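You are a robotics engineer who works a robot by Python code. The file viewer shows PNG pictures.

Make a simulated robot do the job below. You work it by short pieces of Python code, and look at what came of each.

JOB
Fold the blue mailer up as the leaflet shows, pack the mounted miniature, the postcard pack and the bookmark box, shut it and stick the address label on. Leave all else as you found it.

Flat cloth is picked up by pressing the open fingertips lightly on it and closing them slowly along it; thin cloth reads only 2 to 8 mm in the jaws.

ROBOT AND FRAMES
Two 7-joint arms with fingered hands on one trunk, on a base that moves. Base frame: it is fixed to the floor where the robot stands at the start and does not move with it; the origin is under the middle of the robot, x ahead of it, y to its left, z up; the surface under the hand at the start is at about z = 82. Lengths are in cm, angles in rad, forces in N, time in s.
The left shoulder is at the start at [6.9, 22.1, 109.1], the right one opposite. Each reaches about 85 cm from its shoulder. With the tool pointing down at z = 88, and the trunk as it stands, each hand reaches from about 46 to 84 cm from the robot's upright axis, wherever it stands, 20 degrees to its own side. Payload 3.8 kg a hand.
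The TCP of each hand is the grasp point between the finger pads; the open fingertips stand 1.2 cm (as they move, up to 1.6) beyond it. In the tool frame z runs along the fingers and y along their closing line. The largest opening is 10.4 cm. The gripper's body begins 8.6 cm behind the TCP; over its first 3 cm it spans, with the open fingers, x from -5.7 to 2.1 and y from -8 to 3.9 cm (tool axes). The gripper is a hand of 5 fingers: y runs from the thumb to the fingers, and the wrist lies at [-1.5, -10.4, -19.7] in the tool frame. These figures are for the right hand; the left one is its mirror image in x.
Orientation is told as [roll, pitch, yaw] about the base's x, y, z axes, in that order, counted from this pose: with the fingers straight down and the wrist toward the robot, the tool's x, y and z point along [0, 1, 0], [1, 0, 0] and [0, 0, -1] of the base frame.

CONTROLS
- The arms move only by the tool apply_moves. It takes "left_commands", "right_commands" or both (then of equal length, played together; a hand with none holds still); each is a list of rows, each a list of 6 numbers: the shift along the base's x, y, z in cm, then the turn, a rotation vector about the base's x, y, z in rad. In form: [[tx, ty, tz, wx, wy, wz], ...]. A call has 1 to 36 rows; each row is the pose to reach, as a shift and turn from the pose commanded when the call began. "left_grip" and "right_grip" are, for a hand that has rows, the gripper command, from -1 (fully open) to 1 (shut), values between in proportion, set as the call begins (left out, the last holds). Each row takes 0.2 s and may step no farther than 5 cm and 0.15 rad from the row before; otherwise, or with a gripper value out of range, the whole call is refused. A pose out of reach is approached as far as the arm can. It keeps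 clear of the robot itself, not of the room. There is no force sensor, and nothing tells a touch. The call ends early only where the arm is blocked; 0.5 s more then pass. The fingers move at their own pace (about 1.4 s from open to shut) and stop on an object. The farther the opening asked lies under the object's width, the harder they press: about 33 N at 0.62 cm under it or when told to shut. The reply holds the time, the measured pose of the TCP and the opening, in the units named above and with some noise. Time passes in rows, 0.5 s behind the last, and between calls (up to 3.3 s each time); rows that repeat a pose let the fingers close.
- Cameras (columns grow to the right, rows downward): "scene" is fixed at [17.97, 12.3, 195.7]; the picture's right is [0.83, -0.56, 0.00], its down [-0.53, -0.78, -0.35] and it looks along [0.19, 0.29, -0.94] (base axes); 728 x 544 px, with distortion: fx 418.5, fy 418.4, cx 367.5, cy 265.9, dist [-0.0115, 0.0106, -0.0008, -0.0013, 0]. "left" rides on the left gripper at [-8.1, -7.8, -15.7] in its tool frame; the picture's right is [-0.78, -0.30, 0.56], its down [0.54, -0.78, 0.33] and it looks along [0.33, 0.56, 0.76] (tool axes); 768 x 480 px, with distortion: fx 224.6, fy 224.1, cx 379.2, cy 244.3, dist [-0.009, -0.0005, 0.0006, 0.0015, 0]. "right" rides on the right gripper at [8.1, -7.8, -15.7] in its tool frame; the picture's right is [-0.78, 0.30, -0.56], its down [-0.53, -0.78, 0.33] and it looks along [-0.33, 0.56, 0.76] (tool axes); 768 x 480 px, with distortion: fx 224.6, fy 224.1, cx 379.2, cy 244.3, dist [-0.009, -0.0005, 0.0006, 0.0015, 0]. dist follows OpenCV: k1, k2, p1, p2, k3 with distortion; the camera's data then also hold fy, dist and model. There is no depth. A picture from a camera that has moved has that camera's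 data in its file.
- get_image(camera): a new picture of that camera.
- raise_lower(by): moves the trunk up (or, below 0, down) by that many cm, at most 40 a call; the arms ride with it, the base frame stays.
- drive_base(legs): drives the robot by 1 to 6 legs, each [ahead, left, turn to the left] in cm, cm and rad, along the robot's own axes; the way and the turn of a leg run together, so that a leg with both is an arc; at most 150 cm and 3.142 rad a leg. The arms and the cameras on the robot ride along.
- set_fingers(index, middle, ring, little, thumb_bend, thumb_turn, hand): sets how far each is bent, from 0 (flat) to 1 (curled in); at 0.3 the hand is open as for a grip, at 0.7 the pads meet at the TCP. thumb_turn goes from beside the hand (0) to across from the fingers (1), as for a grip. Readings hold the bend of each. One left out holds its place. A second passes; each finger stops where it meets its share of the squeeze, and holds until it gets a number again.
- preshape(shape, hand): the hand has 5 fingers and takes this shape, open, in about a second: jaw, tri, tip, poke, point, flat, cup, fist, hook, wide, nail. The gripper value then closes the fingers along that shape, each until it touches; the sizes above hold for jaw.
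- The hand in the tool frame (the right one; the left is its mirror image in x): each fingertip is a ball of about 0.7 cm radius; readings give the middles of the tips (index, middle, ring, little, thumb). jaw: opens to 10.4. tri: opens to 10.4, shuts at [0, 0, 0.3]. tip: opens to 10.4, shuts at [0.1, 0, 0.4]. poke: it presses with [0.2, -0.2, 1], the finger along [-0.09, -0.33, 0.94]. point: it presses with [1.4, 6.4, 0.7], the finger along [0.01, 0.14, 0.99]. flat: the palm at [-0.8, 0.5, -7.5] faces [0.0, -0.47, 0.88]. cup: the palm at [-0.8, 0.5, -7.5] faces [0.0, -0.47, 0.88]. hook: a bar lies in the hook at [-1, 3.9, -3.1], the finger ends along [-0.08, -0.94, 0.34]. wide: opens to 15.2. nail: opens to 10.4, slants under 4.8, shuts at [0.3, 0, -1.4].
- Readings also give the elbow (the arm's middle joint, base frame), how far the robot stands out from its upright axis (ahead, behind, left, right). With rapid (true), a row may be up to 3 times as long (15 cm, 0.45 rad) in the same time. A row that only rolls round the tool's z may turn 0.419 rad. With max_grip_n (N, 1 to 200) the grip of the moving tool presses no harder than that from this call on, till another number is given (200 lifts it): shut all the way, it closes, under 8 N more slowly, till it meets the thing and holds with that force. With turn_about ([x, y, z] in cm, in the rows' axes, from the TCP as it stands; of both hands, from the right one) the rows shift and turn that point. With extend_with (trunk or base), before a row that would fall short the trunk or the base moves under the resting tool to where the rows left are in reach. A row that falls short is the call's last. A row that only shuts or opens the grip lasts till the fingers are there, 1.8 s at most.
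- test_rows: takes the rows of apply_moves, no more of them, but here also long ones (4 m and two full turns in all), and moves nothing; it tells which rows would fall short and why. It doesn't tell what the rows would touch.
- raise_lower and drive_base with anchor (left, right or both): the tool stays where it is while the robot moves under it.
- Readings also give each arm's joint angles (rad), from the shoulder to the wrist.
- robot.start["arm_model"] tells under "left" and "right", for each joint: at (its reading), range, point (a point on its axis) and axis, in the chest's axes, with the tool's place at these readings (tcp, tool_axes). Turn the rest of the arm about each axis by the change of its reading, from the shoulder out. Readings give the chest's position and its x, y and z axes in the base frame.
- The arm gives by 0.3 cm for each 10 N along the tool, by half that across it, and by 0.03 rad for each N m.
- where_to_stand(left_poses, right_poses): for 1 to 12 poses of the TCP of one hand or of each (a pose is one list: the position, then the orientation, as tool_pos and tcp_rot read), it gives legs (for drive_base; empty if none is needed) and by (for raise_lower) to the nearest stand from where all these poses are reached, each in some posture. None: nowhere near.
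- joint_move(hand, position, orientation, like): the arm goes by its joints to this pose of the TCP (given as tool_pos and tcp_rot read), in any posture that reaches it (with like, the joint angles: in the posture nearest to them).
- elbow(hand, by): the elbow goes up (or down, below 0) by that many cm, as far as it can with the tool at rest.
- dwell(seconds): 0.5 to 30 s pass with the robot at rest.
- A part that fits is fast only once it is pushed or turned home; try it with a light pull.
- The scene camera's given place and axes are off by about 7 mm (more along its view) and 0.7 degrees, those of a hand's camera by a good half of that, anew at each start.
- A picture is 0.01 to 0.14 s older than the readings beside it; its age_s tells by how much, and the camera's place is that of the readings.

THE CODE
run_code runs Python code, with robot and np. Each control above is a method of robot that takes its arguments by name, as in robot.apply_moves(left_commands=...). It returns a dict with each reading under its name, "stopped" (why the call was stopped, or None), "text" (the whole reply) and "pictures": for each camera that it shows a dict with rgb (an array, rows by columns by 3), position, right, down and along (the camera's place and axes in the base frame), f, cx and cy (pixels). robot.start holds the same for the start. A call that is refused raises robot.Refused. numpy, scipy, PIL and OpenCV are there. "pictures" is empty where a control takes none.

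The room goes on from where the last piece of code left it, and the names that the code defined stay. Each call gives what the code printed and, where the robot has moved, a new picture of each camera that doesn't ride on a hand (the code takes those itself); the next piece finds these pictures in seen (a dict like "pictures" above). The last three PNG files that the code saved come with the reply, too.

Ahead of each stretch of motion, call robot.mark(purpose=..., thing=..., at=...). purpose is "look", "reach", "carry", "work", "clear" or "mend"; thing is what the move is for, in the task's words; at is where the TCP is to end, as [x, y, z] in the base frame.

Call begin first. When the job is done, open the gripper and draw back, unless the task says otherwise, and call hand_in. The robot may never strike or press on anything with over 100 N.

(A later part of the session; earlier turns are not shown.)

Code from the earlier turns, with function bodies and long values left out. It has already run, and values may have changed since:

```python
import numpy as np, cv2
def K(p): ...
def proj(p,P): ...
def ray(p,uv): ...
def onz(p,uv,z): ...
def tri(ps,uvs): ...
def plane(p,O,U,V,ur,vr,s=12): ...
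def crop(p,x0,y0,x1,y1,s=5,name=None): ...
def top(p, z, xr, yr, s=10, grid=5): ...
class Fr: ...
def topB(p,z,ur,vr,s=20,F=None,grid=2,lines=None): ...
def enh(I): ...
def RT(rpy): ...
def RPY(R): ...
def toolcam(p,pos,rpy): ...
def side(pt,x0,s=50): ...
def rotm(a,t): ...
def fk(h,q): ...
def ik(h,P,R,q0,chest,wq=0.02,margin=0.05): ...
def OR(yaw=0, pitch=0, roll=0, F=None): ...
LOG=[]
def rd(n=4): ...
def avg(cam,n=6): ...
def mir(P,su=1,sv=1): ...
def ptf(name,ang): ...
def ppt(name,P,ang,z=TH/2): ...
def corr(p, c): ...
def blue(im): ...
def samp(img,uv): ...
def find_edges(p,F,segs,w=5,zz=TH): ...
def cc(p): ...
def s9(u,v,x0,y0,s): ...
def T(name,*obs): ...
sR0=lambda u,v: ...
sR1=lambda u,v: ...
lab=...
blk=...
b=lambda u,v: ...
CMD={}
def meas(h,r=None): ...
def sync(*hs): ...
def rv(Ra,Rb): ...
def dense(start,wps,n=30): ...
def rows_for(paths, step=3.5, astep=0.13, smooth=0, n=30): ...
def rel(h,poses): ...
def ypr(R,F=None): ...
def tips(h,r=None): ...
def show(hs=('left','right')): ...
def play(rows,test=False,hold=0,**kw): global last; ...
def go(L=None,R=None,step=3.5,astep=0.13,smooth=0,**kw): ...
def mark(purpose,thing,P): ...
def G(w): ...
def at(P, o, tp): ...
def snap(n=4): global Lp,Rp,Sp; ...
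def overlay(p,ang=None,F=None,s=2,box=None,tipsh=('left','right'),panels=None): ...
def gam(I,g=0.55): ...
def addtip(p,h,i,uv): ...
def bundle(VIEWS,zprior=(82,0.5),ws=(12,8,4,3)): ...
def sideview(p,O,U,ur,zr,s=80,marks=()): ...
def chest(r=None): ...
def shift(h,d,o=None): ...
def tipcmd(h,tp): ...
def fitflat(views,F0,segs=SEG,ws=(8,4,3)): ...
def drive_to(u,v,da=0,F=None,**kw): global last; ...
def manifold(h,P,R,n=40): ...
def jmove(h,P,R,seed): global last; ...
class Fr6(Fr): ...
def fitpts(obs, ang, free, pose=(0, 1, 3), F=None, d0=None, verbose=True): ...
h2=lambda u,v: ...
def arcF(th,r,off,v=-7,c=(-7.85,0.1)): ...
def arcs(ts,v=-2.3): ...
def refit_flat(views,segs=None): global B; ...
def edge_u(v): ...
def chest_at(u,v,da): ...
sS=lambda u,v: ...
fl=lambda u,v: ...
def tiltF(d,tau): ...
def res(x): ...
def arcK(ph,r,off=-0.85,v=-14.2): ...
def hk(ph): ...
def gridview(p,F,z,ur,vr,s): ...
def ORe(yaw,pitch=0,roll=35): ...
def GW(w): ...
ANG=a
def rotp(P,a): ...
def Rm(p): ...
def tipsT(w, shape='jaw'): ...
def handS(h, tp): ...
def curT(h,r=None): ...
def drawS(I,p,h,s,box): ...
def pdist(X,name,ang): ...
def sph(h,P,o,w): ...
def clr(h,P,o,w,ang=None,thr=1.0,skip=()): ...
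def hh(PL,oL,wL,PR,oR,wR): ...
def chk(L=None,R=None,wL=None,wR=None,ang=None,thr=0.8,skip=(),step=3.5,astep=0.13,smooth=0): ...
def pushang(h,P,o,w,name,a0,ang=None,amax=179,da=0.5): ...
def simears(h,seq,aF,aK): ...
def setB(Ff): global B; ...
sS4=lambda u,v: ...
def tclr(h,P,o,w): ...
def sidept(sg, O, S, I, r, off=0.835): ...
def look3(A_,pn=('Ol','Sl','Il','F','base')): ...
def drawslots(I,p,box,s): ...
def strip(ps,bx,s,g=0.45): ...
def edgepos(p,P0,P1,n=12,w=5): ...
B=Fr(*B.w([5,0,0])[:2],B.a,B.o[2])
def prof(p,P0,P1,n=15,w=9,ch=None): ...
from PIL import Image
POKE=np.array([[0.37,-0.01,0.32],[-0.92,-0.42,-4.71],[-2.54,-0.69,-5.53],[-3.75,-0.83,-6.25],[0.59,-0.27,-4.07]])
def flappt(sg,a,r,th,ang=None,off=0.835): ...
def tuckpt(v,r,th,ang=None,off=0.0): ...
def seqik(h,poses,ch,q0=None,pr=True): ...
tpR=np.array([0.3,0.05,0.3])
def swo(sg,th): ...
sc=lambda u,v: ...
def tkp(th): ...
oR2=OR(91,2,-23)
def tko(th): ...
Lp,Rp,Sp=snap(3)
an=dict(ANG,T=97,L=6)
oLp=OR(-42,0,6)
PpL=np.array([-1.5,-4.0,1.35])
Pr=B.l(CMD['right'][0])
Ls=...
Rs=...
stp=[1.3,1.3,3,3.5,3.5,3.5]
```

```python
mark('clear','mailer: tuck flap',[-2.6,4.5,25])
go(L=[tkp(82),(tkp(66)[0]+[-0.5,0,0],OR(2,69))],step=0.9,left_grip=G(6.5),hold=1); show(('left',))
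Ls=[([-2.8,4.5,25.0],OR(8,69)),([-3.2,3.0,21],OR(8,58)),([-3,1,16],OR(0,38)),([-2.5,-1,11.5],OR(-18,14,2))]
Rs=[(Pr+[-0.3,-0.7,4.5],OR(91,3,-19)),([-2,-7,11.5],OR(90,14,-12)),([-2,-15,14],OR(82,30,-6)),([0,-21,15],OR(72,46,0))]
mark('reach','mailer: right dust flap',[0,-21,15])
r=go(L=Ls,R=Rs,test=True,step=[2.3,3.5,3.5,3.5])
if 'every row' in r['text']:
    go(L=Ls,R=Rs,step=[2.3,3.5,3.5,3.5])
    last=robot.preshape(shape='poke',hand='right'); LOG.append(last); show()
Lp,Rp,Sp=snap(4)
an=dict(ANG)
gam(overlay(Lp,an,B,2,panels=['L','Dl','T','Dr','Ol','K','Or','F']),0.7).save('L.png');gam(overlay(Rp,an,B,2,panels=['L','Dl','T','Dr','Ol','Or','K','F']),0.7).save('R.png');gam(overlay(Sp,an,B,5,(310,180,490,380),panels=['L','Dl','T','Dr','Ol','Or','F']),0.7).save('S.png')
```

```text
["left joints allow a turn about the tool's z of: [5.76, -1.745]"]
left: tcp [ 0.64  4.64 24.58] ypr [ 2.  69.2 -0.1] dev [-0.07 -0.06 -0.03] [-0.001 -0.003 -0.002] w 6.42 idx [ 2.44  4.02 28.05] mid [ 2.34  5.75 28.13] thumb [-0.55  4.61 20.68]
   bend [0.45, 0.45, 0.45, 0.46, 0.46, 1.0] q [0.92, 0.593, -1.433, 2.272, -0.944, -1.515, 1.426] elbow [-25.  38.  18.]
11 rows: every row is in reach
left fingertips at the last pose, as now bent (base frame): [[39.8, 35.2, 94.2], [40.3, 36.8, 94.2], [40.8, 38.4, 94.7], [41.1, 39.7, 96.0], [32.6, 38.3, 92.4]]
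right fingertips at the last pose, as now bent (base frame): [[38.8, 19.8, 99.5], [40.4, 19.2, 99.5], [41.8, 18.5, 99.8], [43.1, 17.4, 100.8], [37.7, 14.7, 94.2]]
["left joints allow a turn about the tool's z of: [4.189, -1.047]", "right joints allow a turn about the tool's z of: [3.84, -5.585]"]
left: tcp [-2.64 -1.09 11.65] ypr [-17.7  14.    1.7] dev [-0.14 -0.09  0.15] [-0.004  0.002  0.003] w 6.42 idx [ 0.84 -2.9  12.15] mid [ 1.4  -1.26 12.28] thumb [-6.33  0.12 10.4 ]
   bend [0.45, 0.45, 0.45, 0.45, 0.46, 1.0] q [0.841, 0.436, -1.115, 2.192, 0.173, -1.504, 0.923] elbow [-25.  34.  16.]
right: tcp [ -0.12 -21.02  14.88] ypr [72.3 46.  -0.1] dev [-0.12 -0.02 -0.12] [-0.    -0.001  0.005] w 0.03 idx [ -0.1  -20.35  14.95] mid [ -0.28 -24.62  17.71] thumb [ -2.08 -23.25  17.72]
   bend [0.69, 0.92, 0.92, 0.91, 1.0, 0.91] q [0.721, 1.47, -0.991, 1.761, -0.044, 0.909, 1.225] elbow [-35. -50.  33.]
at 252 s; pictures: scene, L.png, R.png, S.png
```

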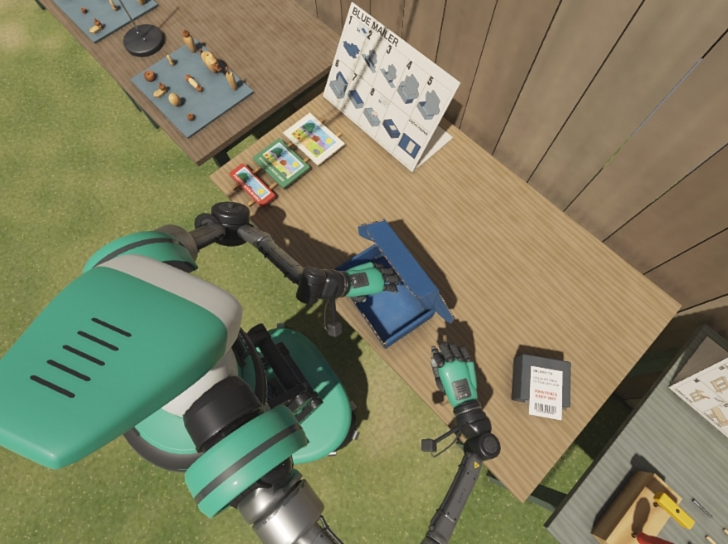

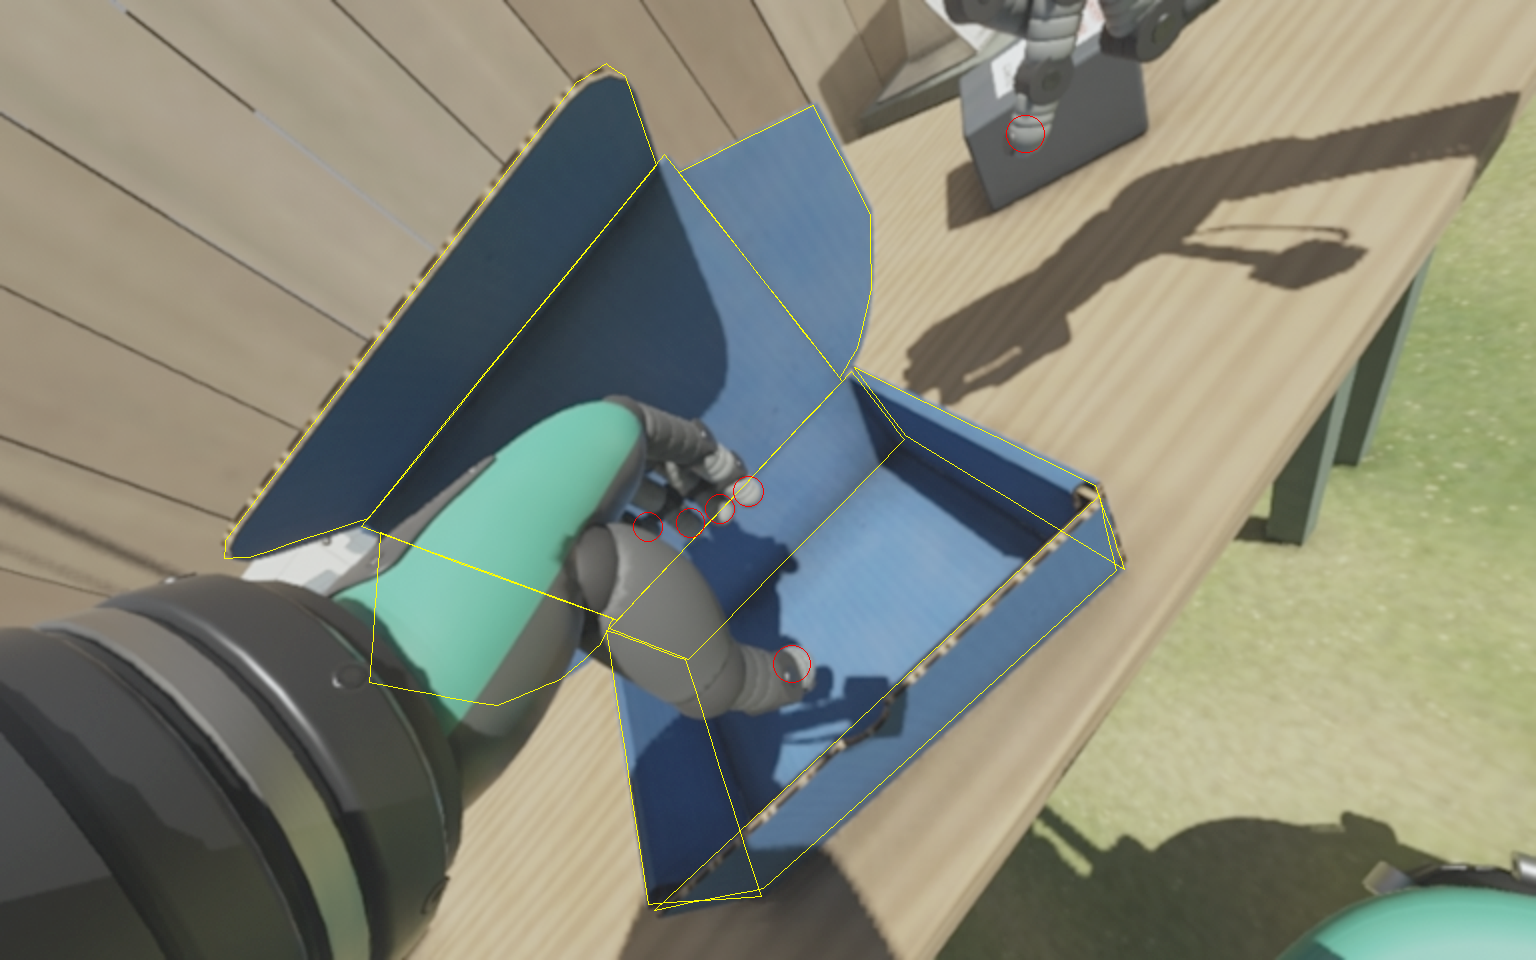

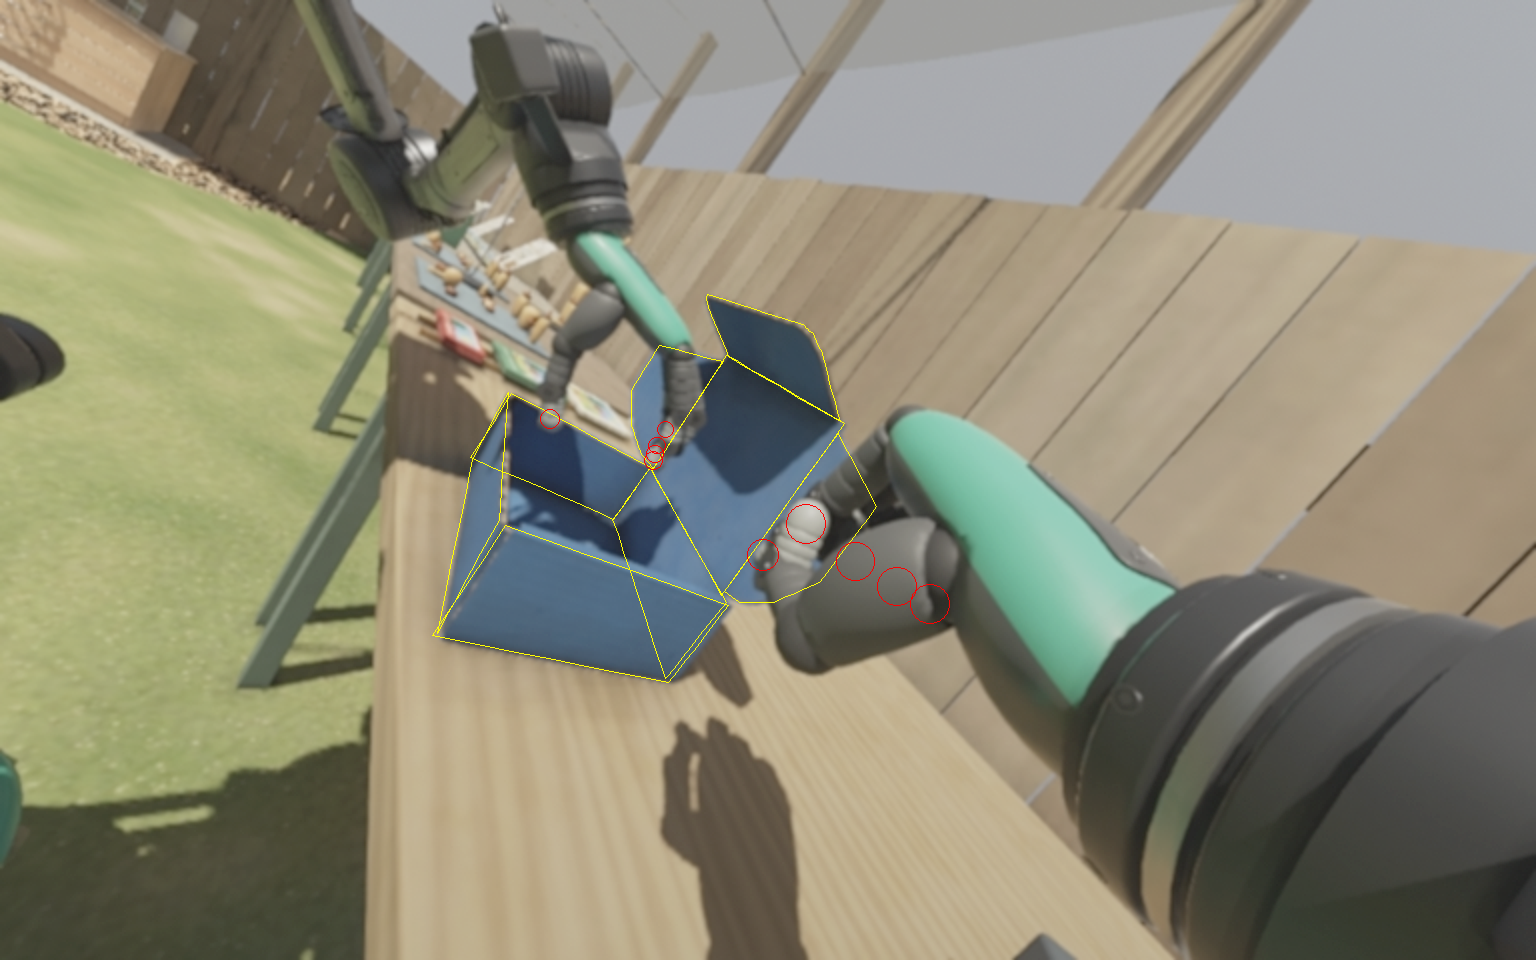

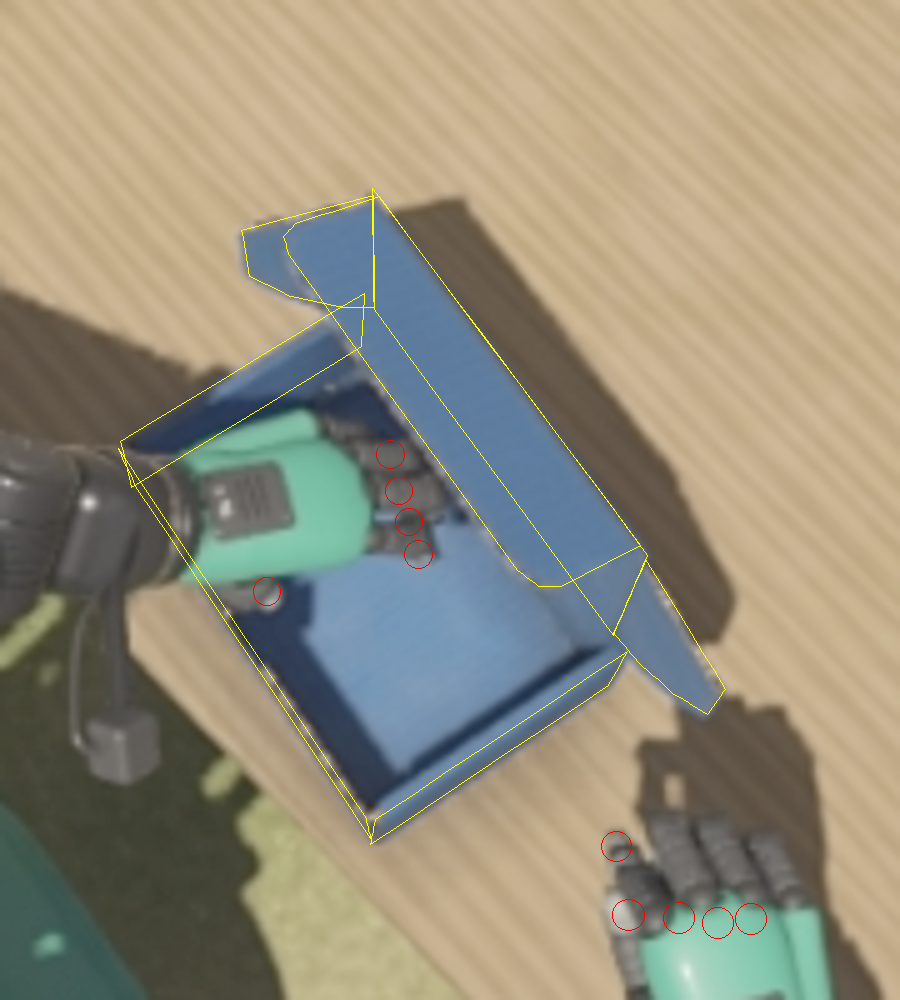

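```python
ANG.update(T=61,L=3,Dr=0)
print(np.round(B.l(np.array(blk)),1), np.round(B.l(np.array(lab)),1))
def swo(sg,th): return OR(-sg*(85-11*max(th,0)/100),60,0)
SA,SR=5.8,4.85
def boxd(X,C,ztop):
    C=np.array(C)[:,:2]; A=C; D=np.roll(C,-1,0)-A; xy=X[:,:2]
    tt=np.clip(((xy[:,None]-A)*D).sum(2)/(D*D).sum(1),0,1); d2=np.linalg.norm(xy[:,None]-(A+tt[...,None]*D),axis=2).min(1)
    cr=D[:,0]*(xy[:,None,1]-A[:,1])-D[:,1]*(xy[:,None,0]-A[:,0]); ins=(cr>=0).all(1)|(cr<=0).all(1)
    return np.hypot(np.where(ins,0,d2),np.maximum(0,X[:,2]-ztop))
for th in (-15,0,15,30,45,60,80,100):
    P,o=at(flappt(-1,SA,SR,th),swo(-1,th),tpR); X,r_,tg=sph('right',P,o,POKE)
    print(th,np.round(P,1),pushang('right',P,o,POKE,'Dr',th-12),clr('right',P,o,POKE,dict(ANG,Dr=th),1.5),'label',round((boxd(X,B.l(np.array(lab)),7.5)-r_).min(),1), 'flexed:',pushang('right',P,o,POKE,'Dr',th-40,dict(ANG,L=3+17*min(1,max(0,th)/45))))
P0,o0=at(flappt(-1,SA,SR,-18),swo(-1,0),tpR)
Rs=[(P0+[-4.5,-5.5,1.0],OR(78,53)),(P0+[0.0,-3.8,0],OR(84,59)),(P0,o0)]
Ls=[([-1.8,-3,7],OR(-34,4,4)),(PpL+[0,0,1.0],oLp),(PpL+[0,0,-0.85],oLp)]
chk(L=Ls,R=Rs,wR=POKE,thr=1.0,step=[3.5,3,1.6])
go(L=Ls,R=Rs,test=True);
```

```text
[[ 20.2 -33.7   6.9]
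 [ 28.9 -41.8   6.8]
 [ 21.3 -49.5   7.2]
 [ 12.8 -41.4   6.7]] [[ 19.9 -36.9   7.2]
 [ 25.6 -42.3   7.2]
 [ 17.5 -50.6   7.6]
 [ 11.9 -45.4   7.2]]
-15 [  9.9 -15.8  13.6] (-4.5, ('idx', array([ 26., -18.]))) ['Dr:idx -0.86'] label 5.7 flexed: (-55, None)
0 [  8.7 -16.2  13.6] (5.5, ('idx', array([ 25.3, -17.1]))) ['Dr:idx -0.54'] label 6.1 flexed: (-40, None)
15 [  7.4 -16.3  13.5] (17.5, ('idx', array([ 25.3, -17.2]))) ['Dr:idx -0.23'] label 7.2 flexed: (-25, None)
30 [  6.1 -16.   13.5] (31.5, ('idx', array([ 22.9, -16.1]))) ['Dr:idx -0.11'] label 8.4 flexed: (18.0, ('IDXtip', array([ 21.3, -15.6])))
45 [  5.  -15.4  13.4] (46.0, ('idx', array([ 22.9, -16.1]))) ['Dr:idx -0.06'] label 9.9 flexed: (27.0, ('IDXtip', array([ 21.7, -15.1])))
60 [  4.  -14.5  13.4] (60.5, ('IDXtip', array([ 21.1, -16. ]))) ['Dr:IDXtip -0.04'] label 11.5 flexed: (45.5, ('IDXtip', array([ 22. , -14.7])))
80 [  3.2 -13.1  13.3] (80.5, ('IDXtip', array([ 21.1, -16. ]))) ['Dr:IDXtip -0.02'] label 13.6 flexed: (74.5, ('IDXtip', array([ 22.2, -14.2])))
100 [  2.9 -11.4  13.3] (100.0, ('IDXtip', array([ 21.1, -16. ]))) ['Dr:IDXtip 0.01'] label 15.6 flexed: (107.5, ('idx', array([ 24.1, -13.6])))
 0 L[-2.2 -1.7  9.8]  []  R[  2.1 -21.1  14.9]  []   
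 1 L[-2.  -2.5  8.2]  []  R[  4.2 -21.2  14.7]  []   
 2 L[-1.7 -3.2  6.2]  []  R[  6.4 -20.9  14.5]  []   
 3 L[-1.6 -3.7  3.5]  []  R[  9.  -20.   13.9]  []   
 4 L[-1.5 -4.   2. ]  ['base:IDXtip 0.57']  R[ 10.1 -18.7  13.7]  []   
 5 L[-1.5 -4.   1.2]  ['base:IDXtip -0.16', 'z:IDXtip 0.13']  R[ 10.1 -17.2  13.7]  ['Dr:idx 0.99']   
 6 L[-1.5 -4.   0.5]  ['base:IDXtip -0.79', 'z:IDXtip -0.60']  R[ 10.1 -15.7  13.7]  ['Dr:idx 0.70']   
left [ 1.01  0.41 -1.35  1.82  0.54 -1.15  0.58]
right [ 0.99  0.8  -1.01  0.96 -0.22  1.39  1.3 ]
5 rows: every row is in reach
left fingertips at the last pose, as now bent (base frame): [[39.7, 30.9, 82.2], [40.9, 32.1, 82.4], [42.0, 33.2, 82.9], [43.0, 34.1, 84.4], [34.2, 36.8, 82.3]]
right fingertips at the last pose, as now bent (base frame): [[48.5, 22.6, 95.9], [49.1, 17.9, 97.7], [50.6, 17.1, 97.7], [52.0, 16.6, 97.8], [47.1, 18.9, 97.8]]
at 252 s; pictures: scene
```

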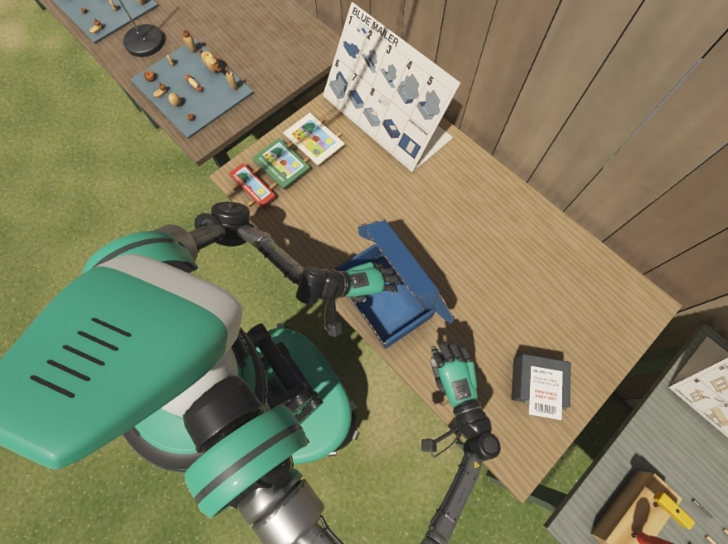

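```python
mark('reach','mailer: right dust flap',P0)
go(L=Ls,R=Rs,step=[3.5,3,1.8]); show()
mark('work','mailer: right dust flap',[3,-11,13.5])
Rs=[at(flappt(-1,SA,SR,th),swo(-1,th),tpR) for th in (0,15,30,45,60)]+[at(p,swo(-1,th),tpR) for p,th in [([3.0,-13.1,13.3],75),([2.6,-12.0,13.3],88),([2.8,-10.9,13.4],100)]]
go(R=Rs,step=0.8); show()
Lp,Rp,Sp=snap(3)
an=dict(ANG,Dr=95,L=15)
gam(overlay(Lp,an,B,2,panels=['L','Dl','T','Dr','Ol','K','Or','F']),0.7).save('L.png');gam(overlay(Rp,an,B,2,panels=['L','Dl','T','Dr','Ol','Or','K','F']),0.7).save('R.png');gam(overlay(Sp,an,B,5,(310,180,490,380),panels=['L','Dl','T','Dr','Ol','Or','F']),0.7).save('S.png')
```

```text
["left joints allow a turn about the tool's z of: [2.618, -1.571]", "right joints allow a turn about the tool's z of: [1.396, -0.524]"]
left: tcp [-1.52 -4.13  1.43] ypr [-41.8   0.2   5.8] dev [-0.02 -0.13  0.93] [-0.005 -0.001  0.003] w 6.55 idx [ 0.95 -7.19  0.95] mid [ 2.14 -5.94  1.2 ] thumb [-4.53 -1.38  1.14]
   bend [0.46, 0.45, 0.45, 0.45, 0.44, 0.99] q [0.899, 0.374, -1.218, 1.84, 0.492, -1.216, 0.485] elbow [-23.  32.  17.]
right: tcp [ 10.19 -15.93  13.41] ypr [85.2 59.9 -0.2] dev [ 0.06 -0.22 -0.24] [-0.001 -0.001  0.   ] w 0.03 idx [ 10.03 -15.73  13.19] mid [ 10.72 -20.28  15.47] thumb [  9.32 -19.64  15.06]
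   bend [0.71, 0.93, 0.95, 0.96, 1.0, 1.0] q [0.983, 0.801, -1.005, 0.949, -0.229, 1.4, 1.302] elbow [-22. -39.  23.]
["right joints allow a turn about the tool's z of: [3.665, -6.283]"]
left: tcp [-1.43 -4.33  1.4 ] ypr [-42.    0.4   5.8] dev [ 0.07 -0.33  0.9 ] [-0.007 -0.003 -0.001] w 5.84 idx [ 1.   -7.25  0.97] mid [ 2.23 -6.16  1.18] thumb [-3.9 -2.   1.1]
   bend [0.47, 0.45, 0.45, 0.45, 0.49, 1.0] q [0.899, 0.372, -1.218, 1.841, 0.492, -1.213, 0.483] elbow [-23.  32.  17.]
right: tcp [  2.85 -11.42  13.53] ypr [74.5 59.9 -0.2] dev [-0.16 -0.17  0.02] [-0.003 -0.001  0.005] w 0.03 idx [  2.81 -10.85  13.52] mid [  2.56 -15.79  15.59] thumb [  1.31 -14.9   15.18]
   bend [0.7, 0.93, 0.95, 0.96, 1.0, 1.0] q [0.665, 1.127, -0.939, 1.649, -0.003, 0.88, 1.093] elbow [-30. -46.  25.]
at 258 s; pictures: scene, L.png, R.png, S.png
```

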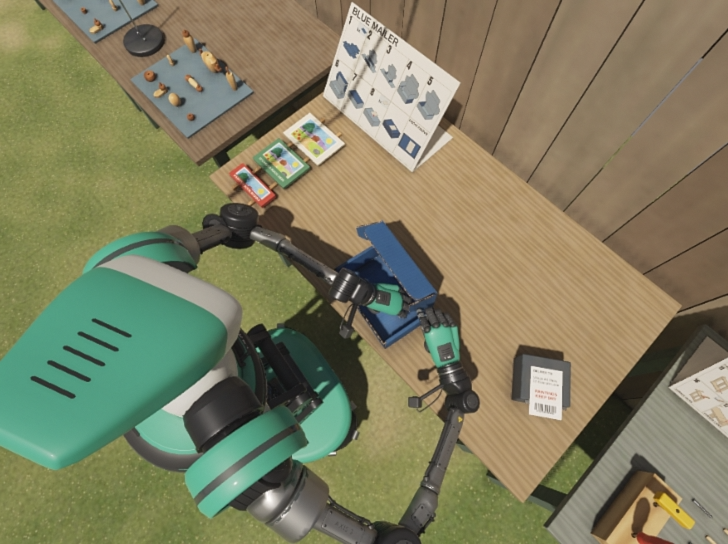

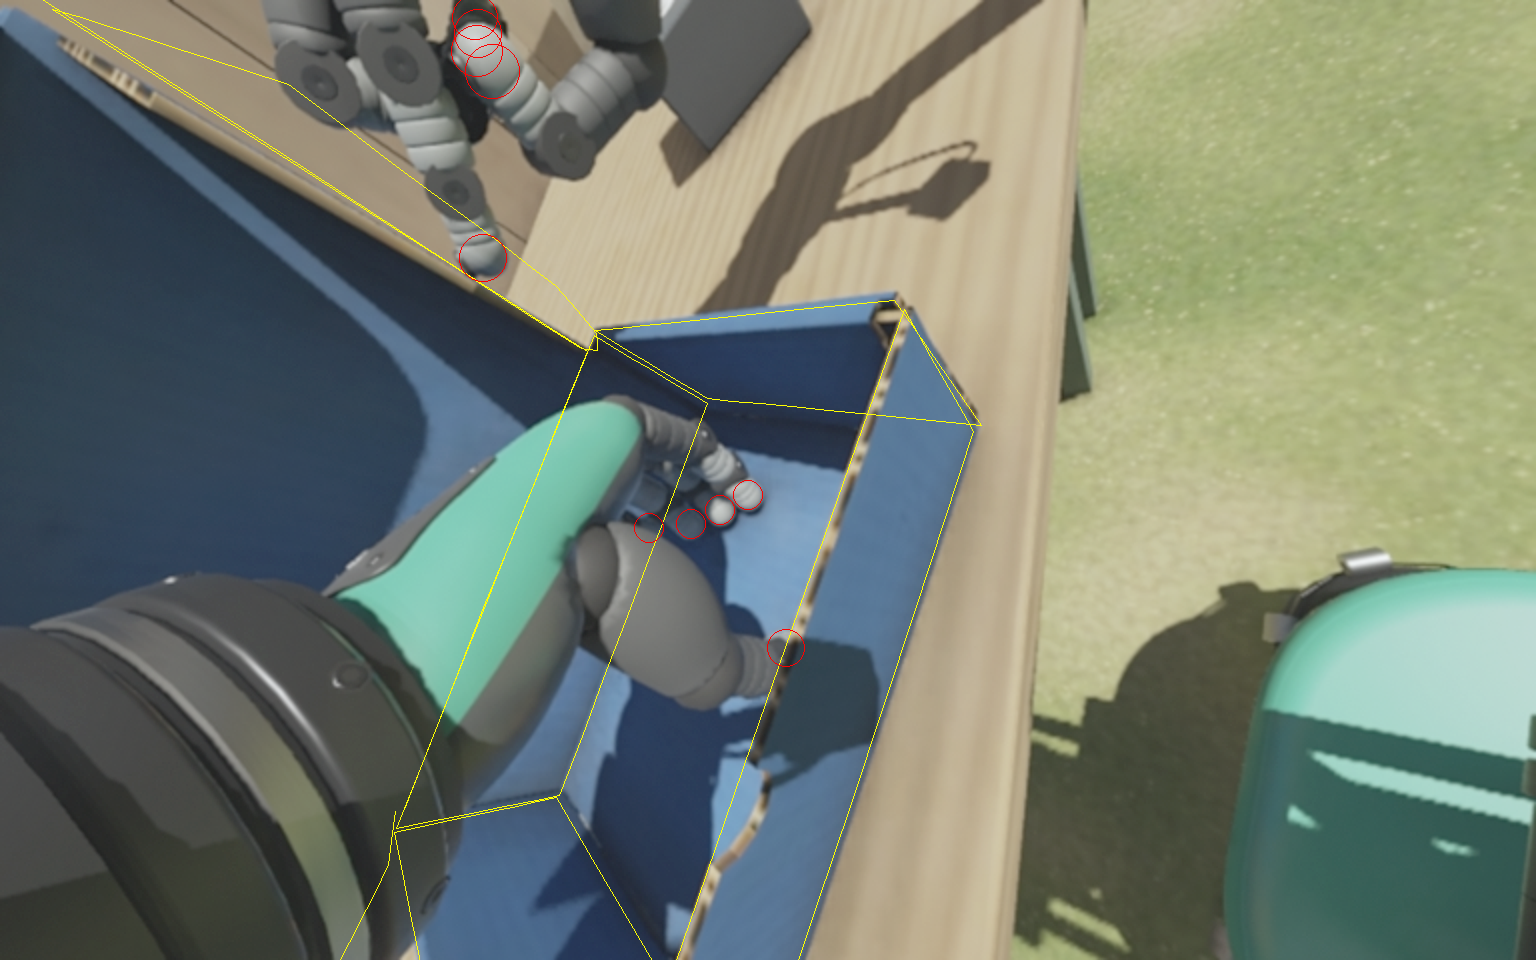

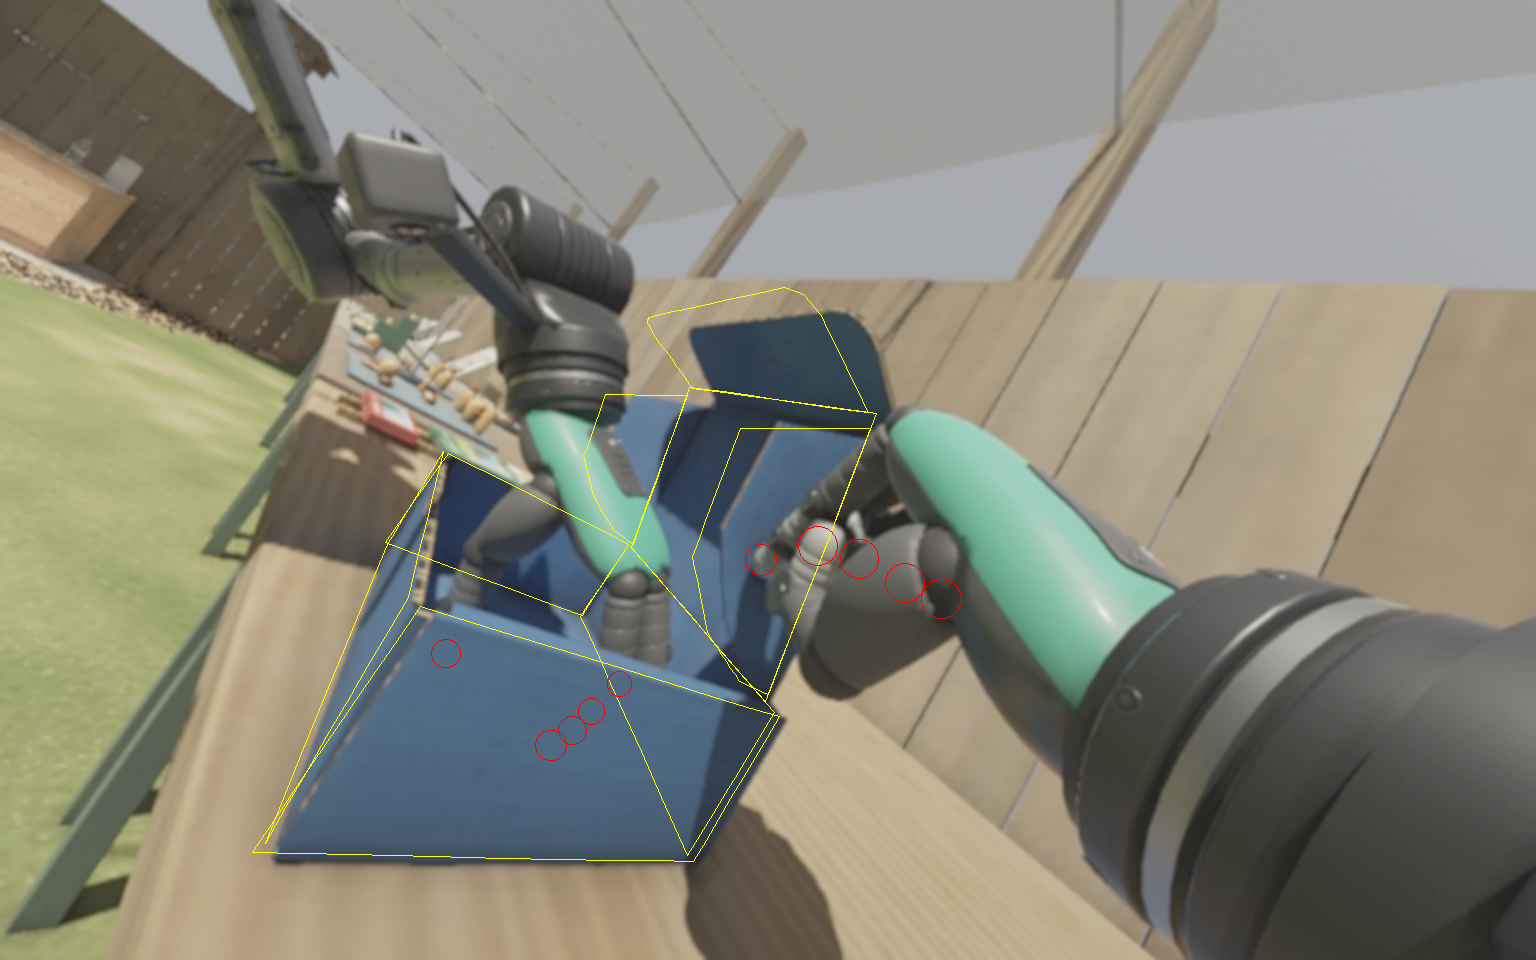

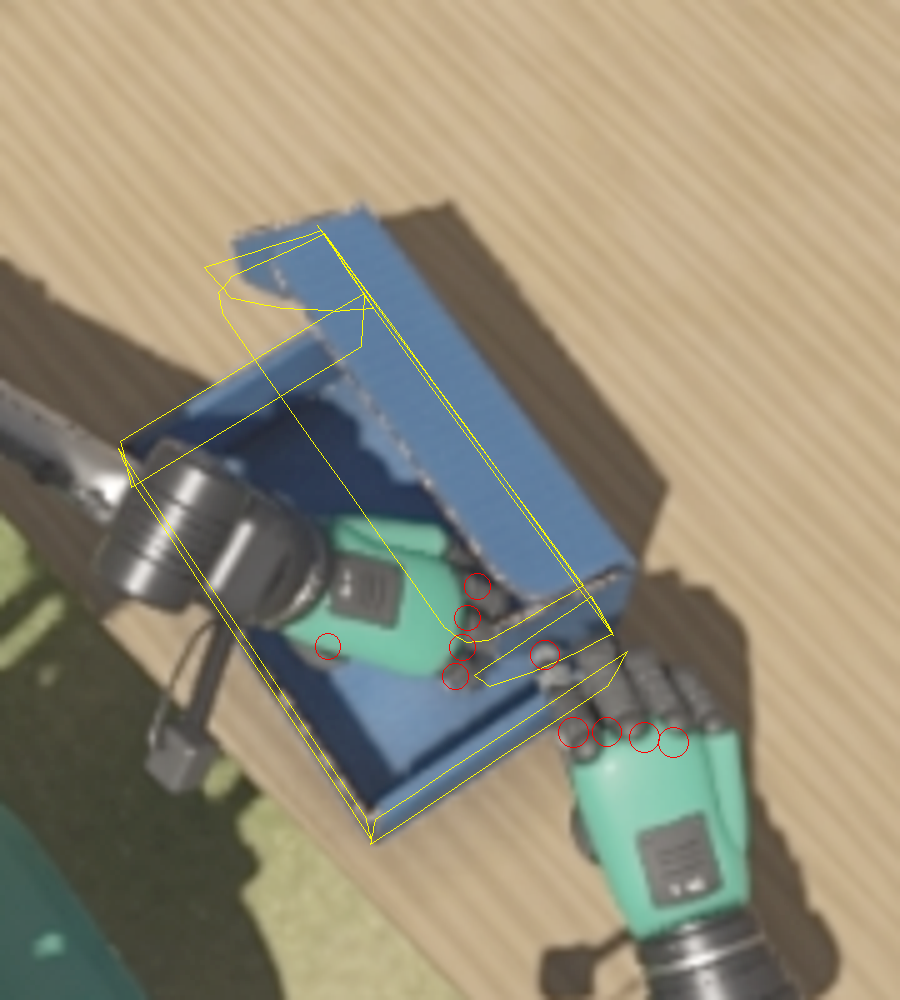

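```python
mark('clear','mailer: right dust flap',[3,-18,15])
go(R=[at(p,swo(-1,100),tpR) for p in ([4.5,-11.3,13.5],[4.9,-13,13.6],[4.3,-16,14.2],[3,-17.5,16])],step=[0.8,1.2,2,2])
mark('reach','mounted miniature',[2,40,16])
Ls=[(PpL+[0,0,4],oLp),([-3,-1.5,11.5],OR(-32,3,3)),([-6,12,13.5],OR(-15,2,0)),([-4,28,15],OR(0,0,0)),([2,42,16],OR(9,0,0))]
chk(L=Ls,ang=dict(ANG,Dr=62,L=3),thr=1.5)
r=go(L=Ls,test=True)
```

```text
["right joints allow a turn about the tool's z of: [1.222, -4.712]"]
 0 L[-1.5 -4.   3.9]  []   
 1 L[-1.9 -3.3  7. ]  []   
 2 L[-2.7 -2.1 10.1]  []   
 3 L[-3.4  0.2 11.8]  []   
 4 L[-4.1  3.5 12.2]  []   
 5 L[-4.8  6.7 12.7]  []   
 6 L[-5.5  9.9 13.2]  ['Dl:lit 0.83']   
 7 L[-5.8 13.2 13.6]  ['Dl:ring 0.75']   
 8 L[-5.4 16.5 13.9]  ['Dl:idx 1.27']   
 9 L[-5.  19.9 14.2]  []   
10 L[-4.6 23.2 14.5]  []   
11 L[-4.2 26.5 14.9]  []   
12 L[-3.3 29.7 15.1]  []   
13 L[-2.  32.8 15.3]  []   
14 L[-0.6 35.8 15.6]  []   
15 L[ 0.7 38.9 15.8]  []   
16 L[ 2. 42. 16.]  []   
left [ 1.28  1.48 -1.16  1.95  1.17 -1.06  0.66]
17 rows: every row is in reach
left fingertips at the last pose, as now bent (base frame): [[45.3, 79.9, 97.7], [45.1, 81.5, 97.7], [45.0, 83.1, 98.1], [45.0, 84.7, 99.4], [38.0, 79.5, 97.8]]
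at 260 s; pictures: scene
```

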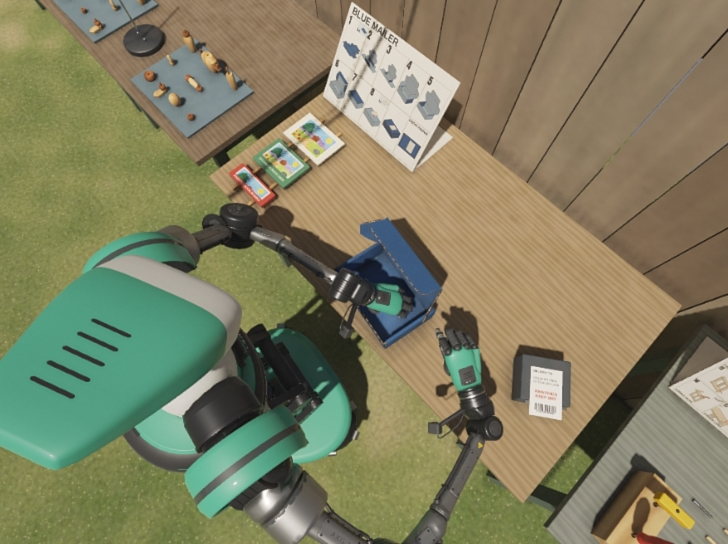

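```python
Lp,Rp,Sp=snap(8); Sg=Sp; Rg=Rp
crop(Sp,215,100,355,220,9).save('S.png')
topB(cc(Sp),2.0,(-22,24),(38,70),s=25).save('T.png')
an=dict(ANG,Dr=64,L=0)
gam(overlay(Rp,an,B,2,panels=['L','Dl','T','Dr','Ol','Or','K','F']),0.7).save('R.png')
```

```text
at 260 s; pictures: S.png, T.png, R.png
```

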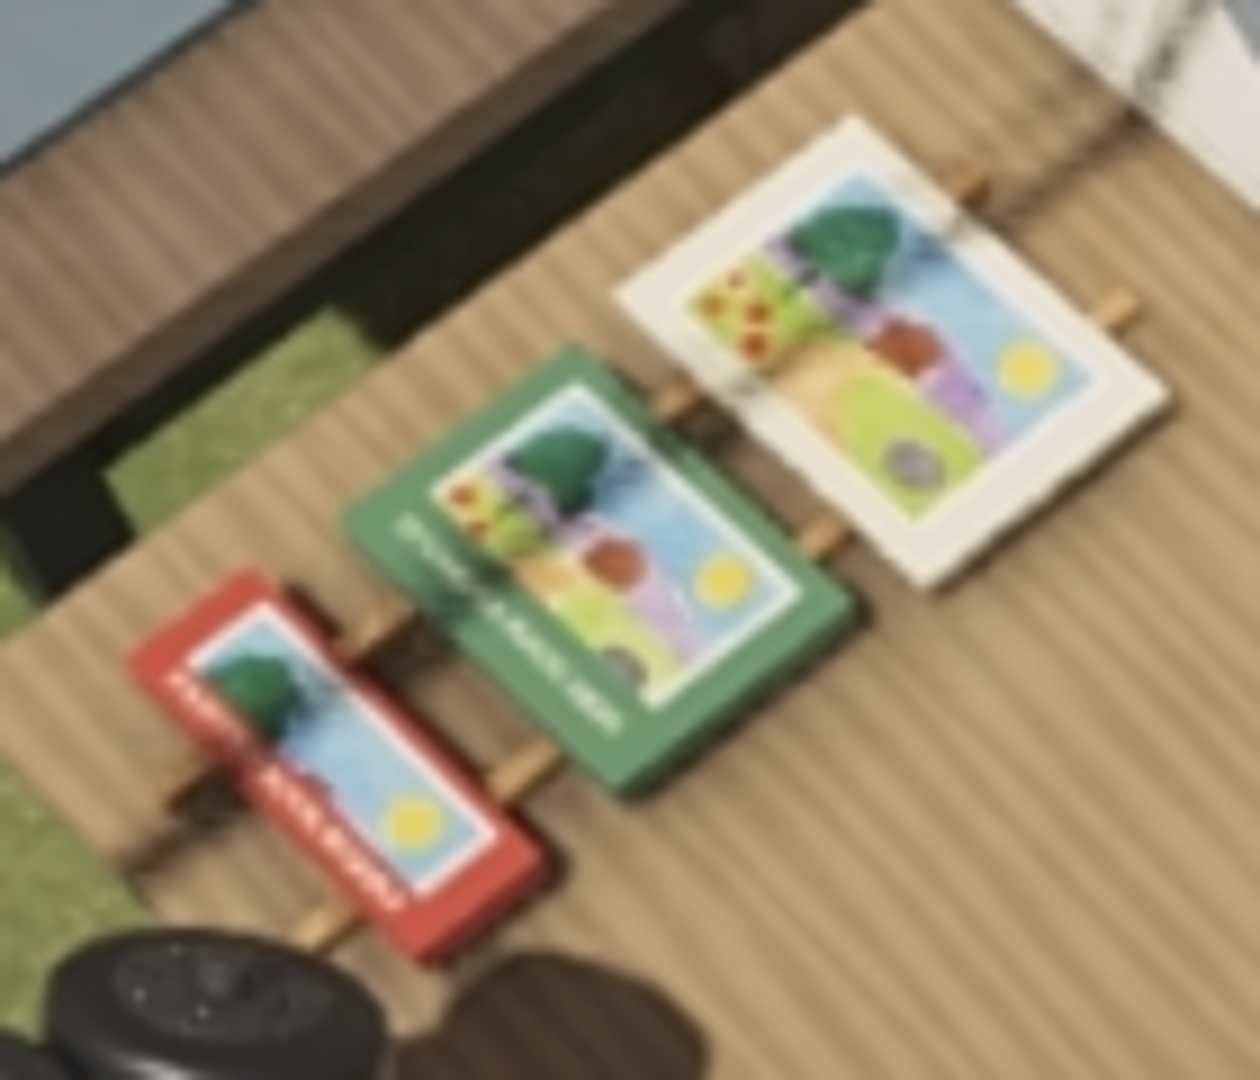

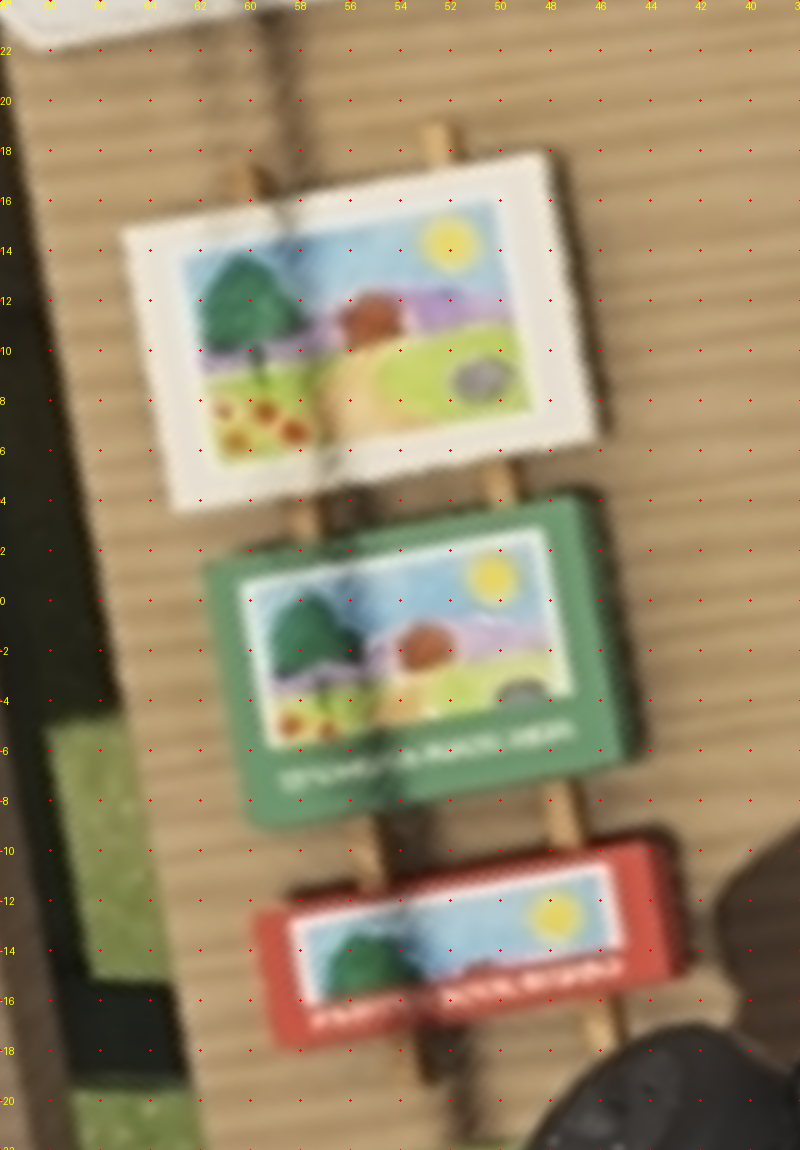

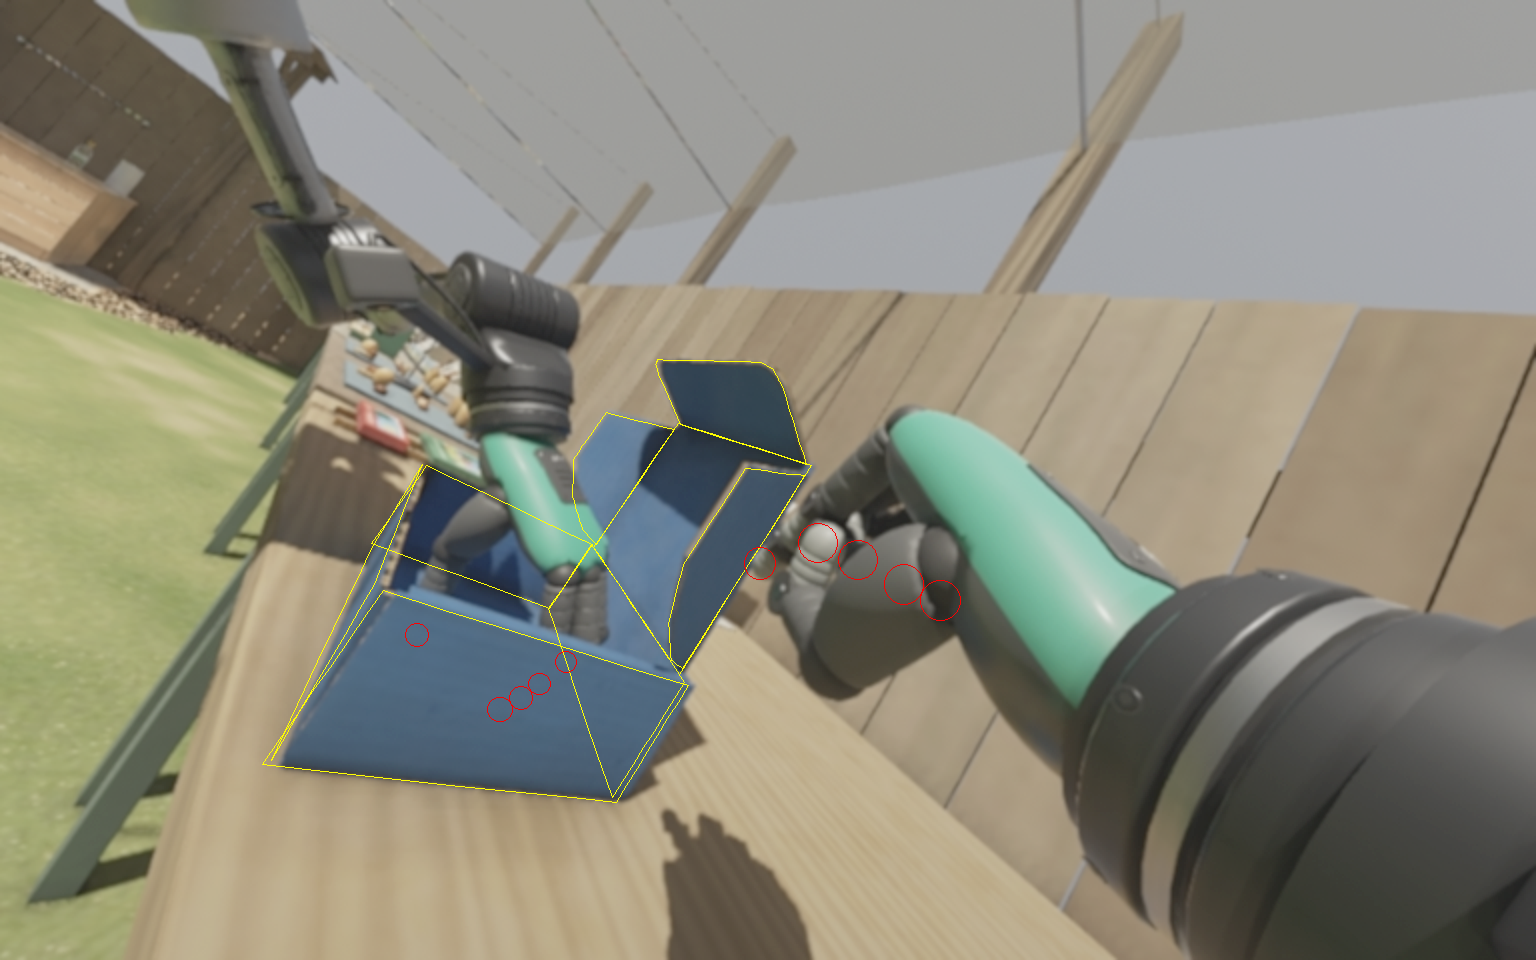

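```python
ANG.update(Dr=65,L=0.5)
Ls=[(PpL+[0,0,4],oLp),([-3.2,-1.5,11.3],OR(-32,3,3)),([-8,11,12.5],OR(-15,2,0)),([-6,24,13],OR(-2,0,0)),([3,43,13],OR(8,0,0)),([9.5,54.5,11],OR(10,0,0))]
chk(L=Ls,thr=1.5,step=4.5,smooth=8)
r=go(L=Ls,test=True,step=4.5,smooth=8)
if 'every row' in r['text']:
    mark('reach','mounted miniature',[10.7,55.3,1.5])
    go(L=Ls,step=[2.5,3.5,4.5,4.5,4.5,4],smooth=8)
    last=robot.preshape(shape='wide',hand='left'); LOG.append(last); show(('left',))
    Lp,Rp,Sp=snap(6)
    Image.fromarray(Lp['rgb']).resize((1536,960),Image.BICUBIC).save('L.png')
```

```text
0 L[-1.6 -3.9  5. ]  []   
 1 L[-2.5 -2.5  9. ]  []   
 2 L[-4.   0.6 11.4]  []   
 3 L[-5.6  4.8 11.9]  []   
 4 L[-7.1  9.  12.3]  []   
 5 L[-7.6 13.5 12.6]  []   
 6 L[-6.9 17.9 12.8]  []   
 7 L[-6.1 22.3 12.9]  []   
 8 L[-4.7 26.6 13. ]  []   
 9 L[-2.8 30.7 13. ]  []   
10 L[-0.9 34.7 13. ]  []   
11 L[ 1.  38.8 13. ]  []   
12 L[ 3.  42.8 12.8]  []   
13 L[ 5.1 46.8 12.3]  []   
14 L[ 7.3 50.6 11.7]  []   
15 L[ 9.5 54.5 11. ]  []   
left [ 1.2   1.23 -1.09  1.3   1.31 -0.92  0.18]
16 rows: every row is in reach
left fingertips at the last pose, as now bent (base frame): [[53.0, 92.3, 92.7], [52.8, 94.0, 92.7], [52.6, 95.6, 93.1], [52.6, 97.1, 94.4], [45.7, 91.8, 92.8]]
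["left joints allow a turn about the tool's z of: [0.873, -1.92]"]
left: tcp [ 9.52 54.76 11.06] ypr [10.  -0.1  0.1] dev [0.02 0.26 0.06] [ 0.001  0.002 -0.   ] w 15.04 idx [17.57 55.5  12.43] mid [17.23 57.28 12.12] thumb [ 1.26 53.36 12.49]
   bend [0.15, 0.18, 0.16, 0.05, 0.0, 1.0] q [0.848, 1.105, -0.538, 1.293, 1.105, -1.077, 0.106] elbow [-33.  49.  28.]
at 265 s; pictures: scene, L.png
```

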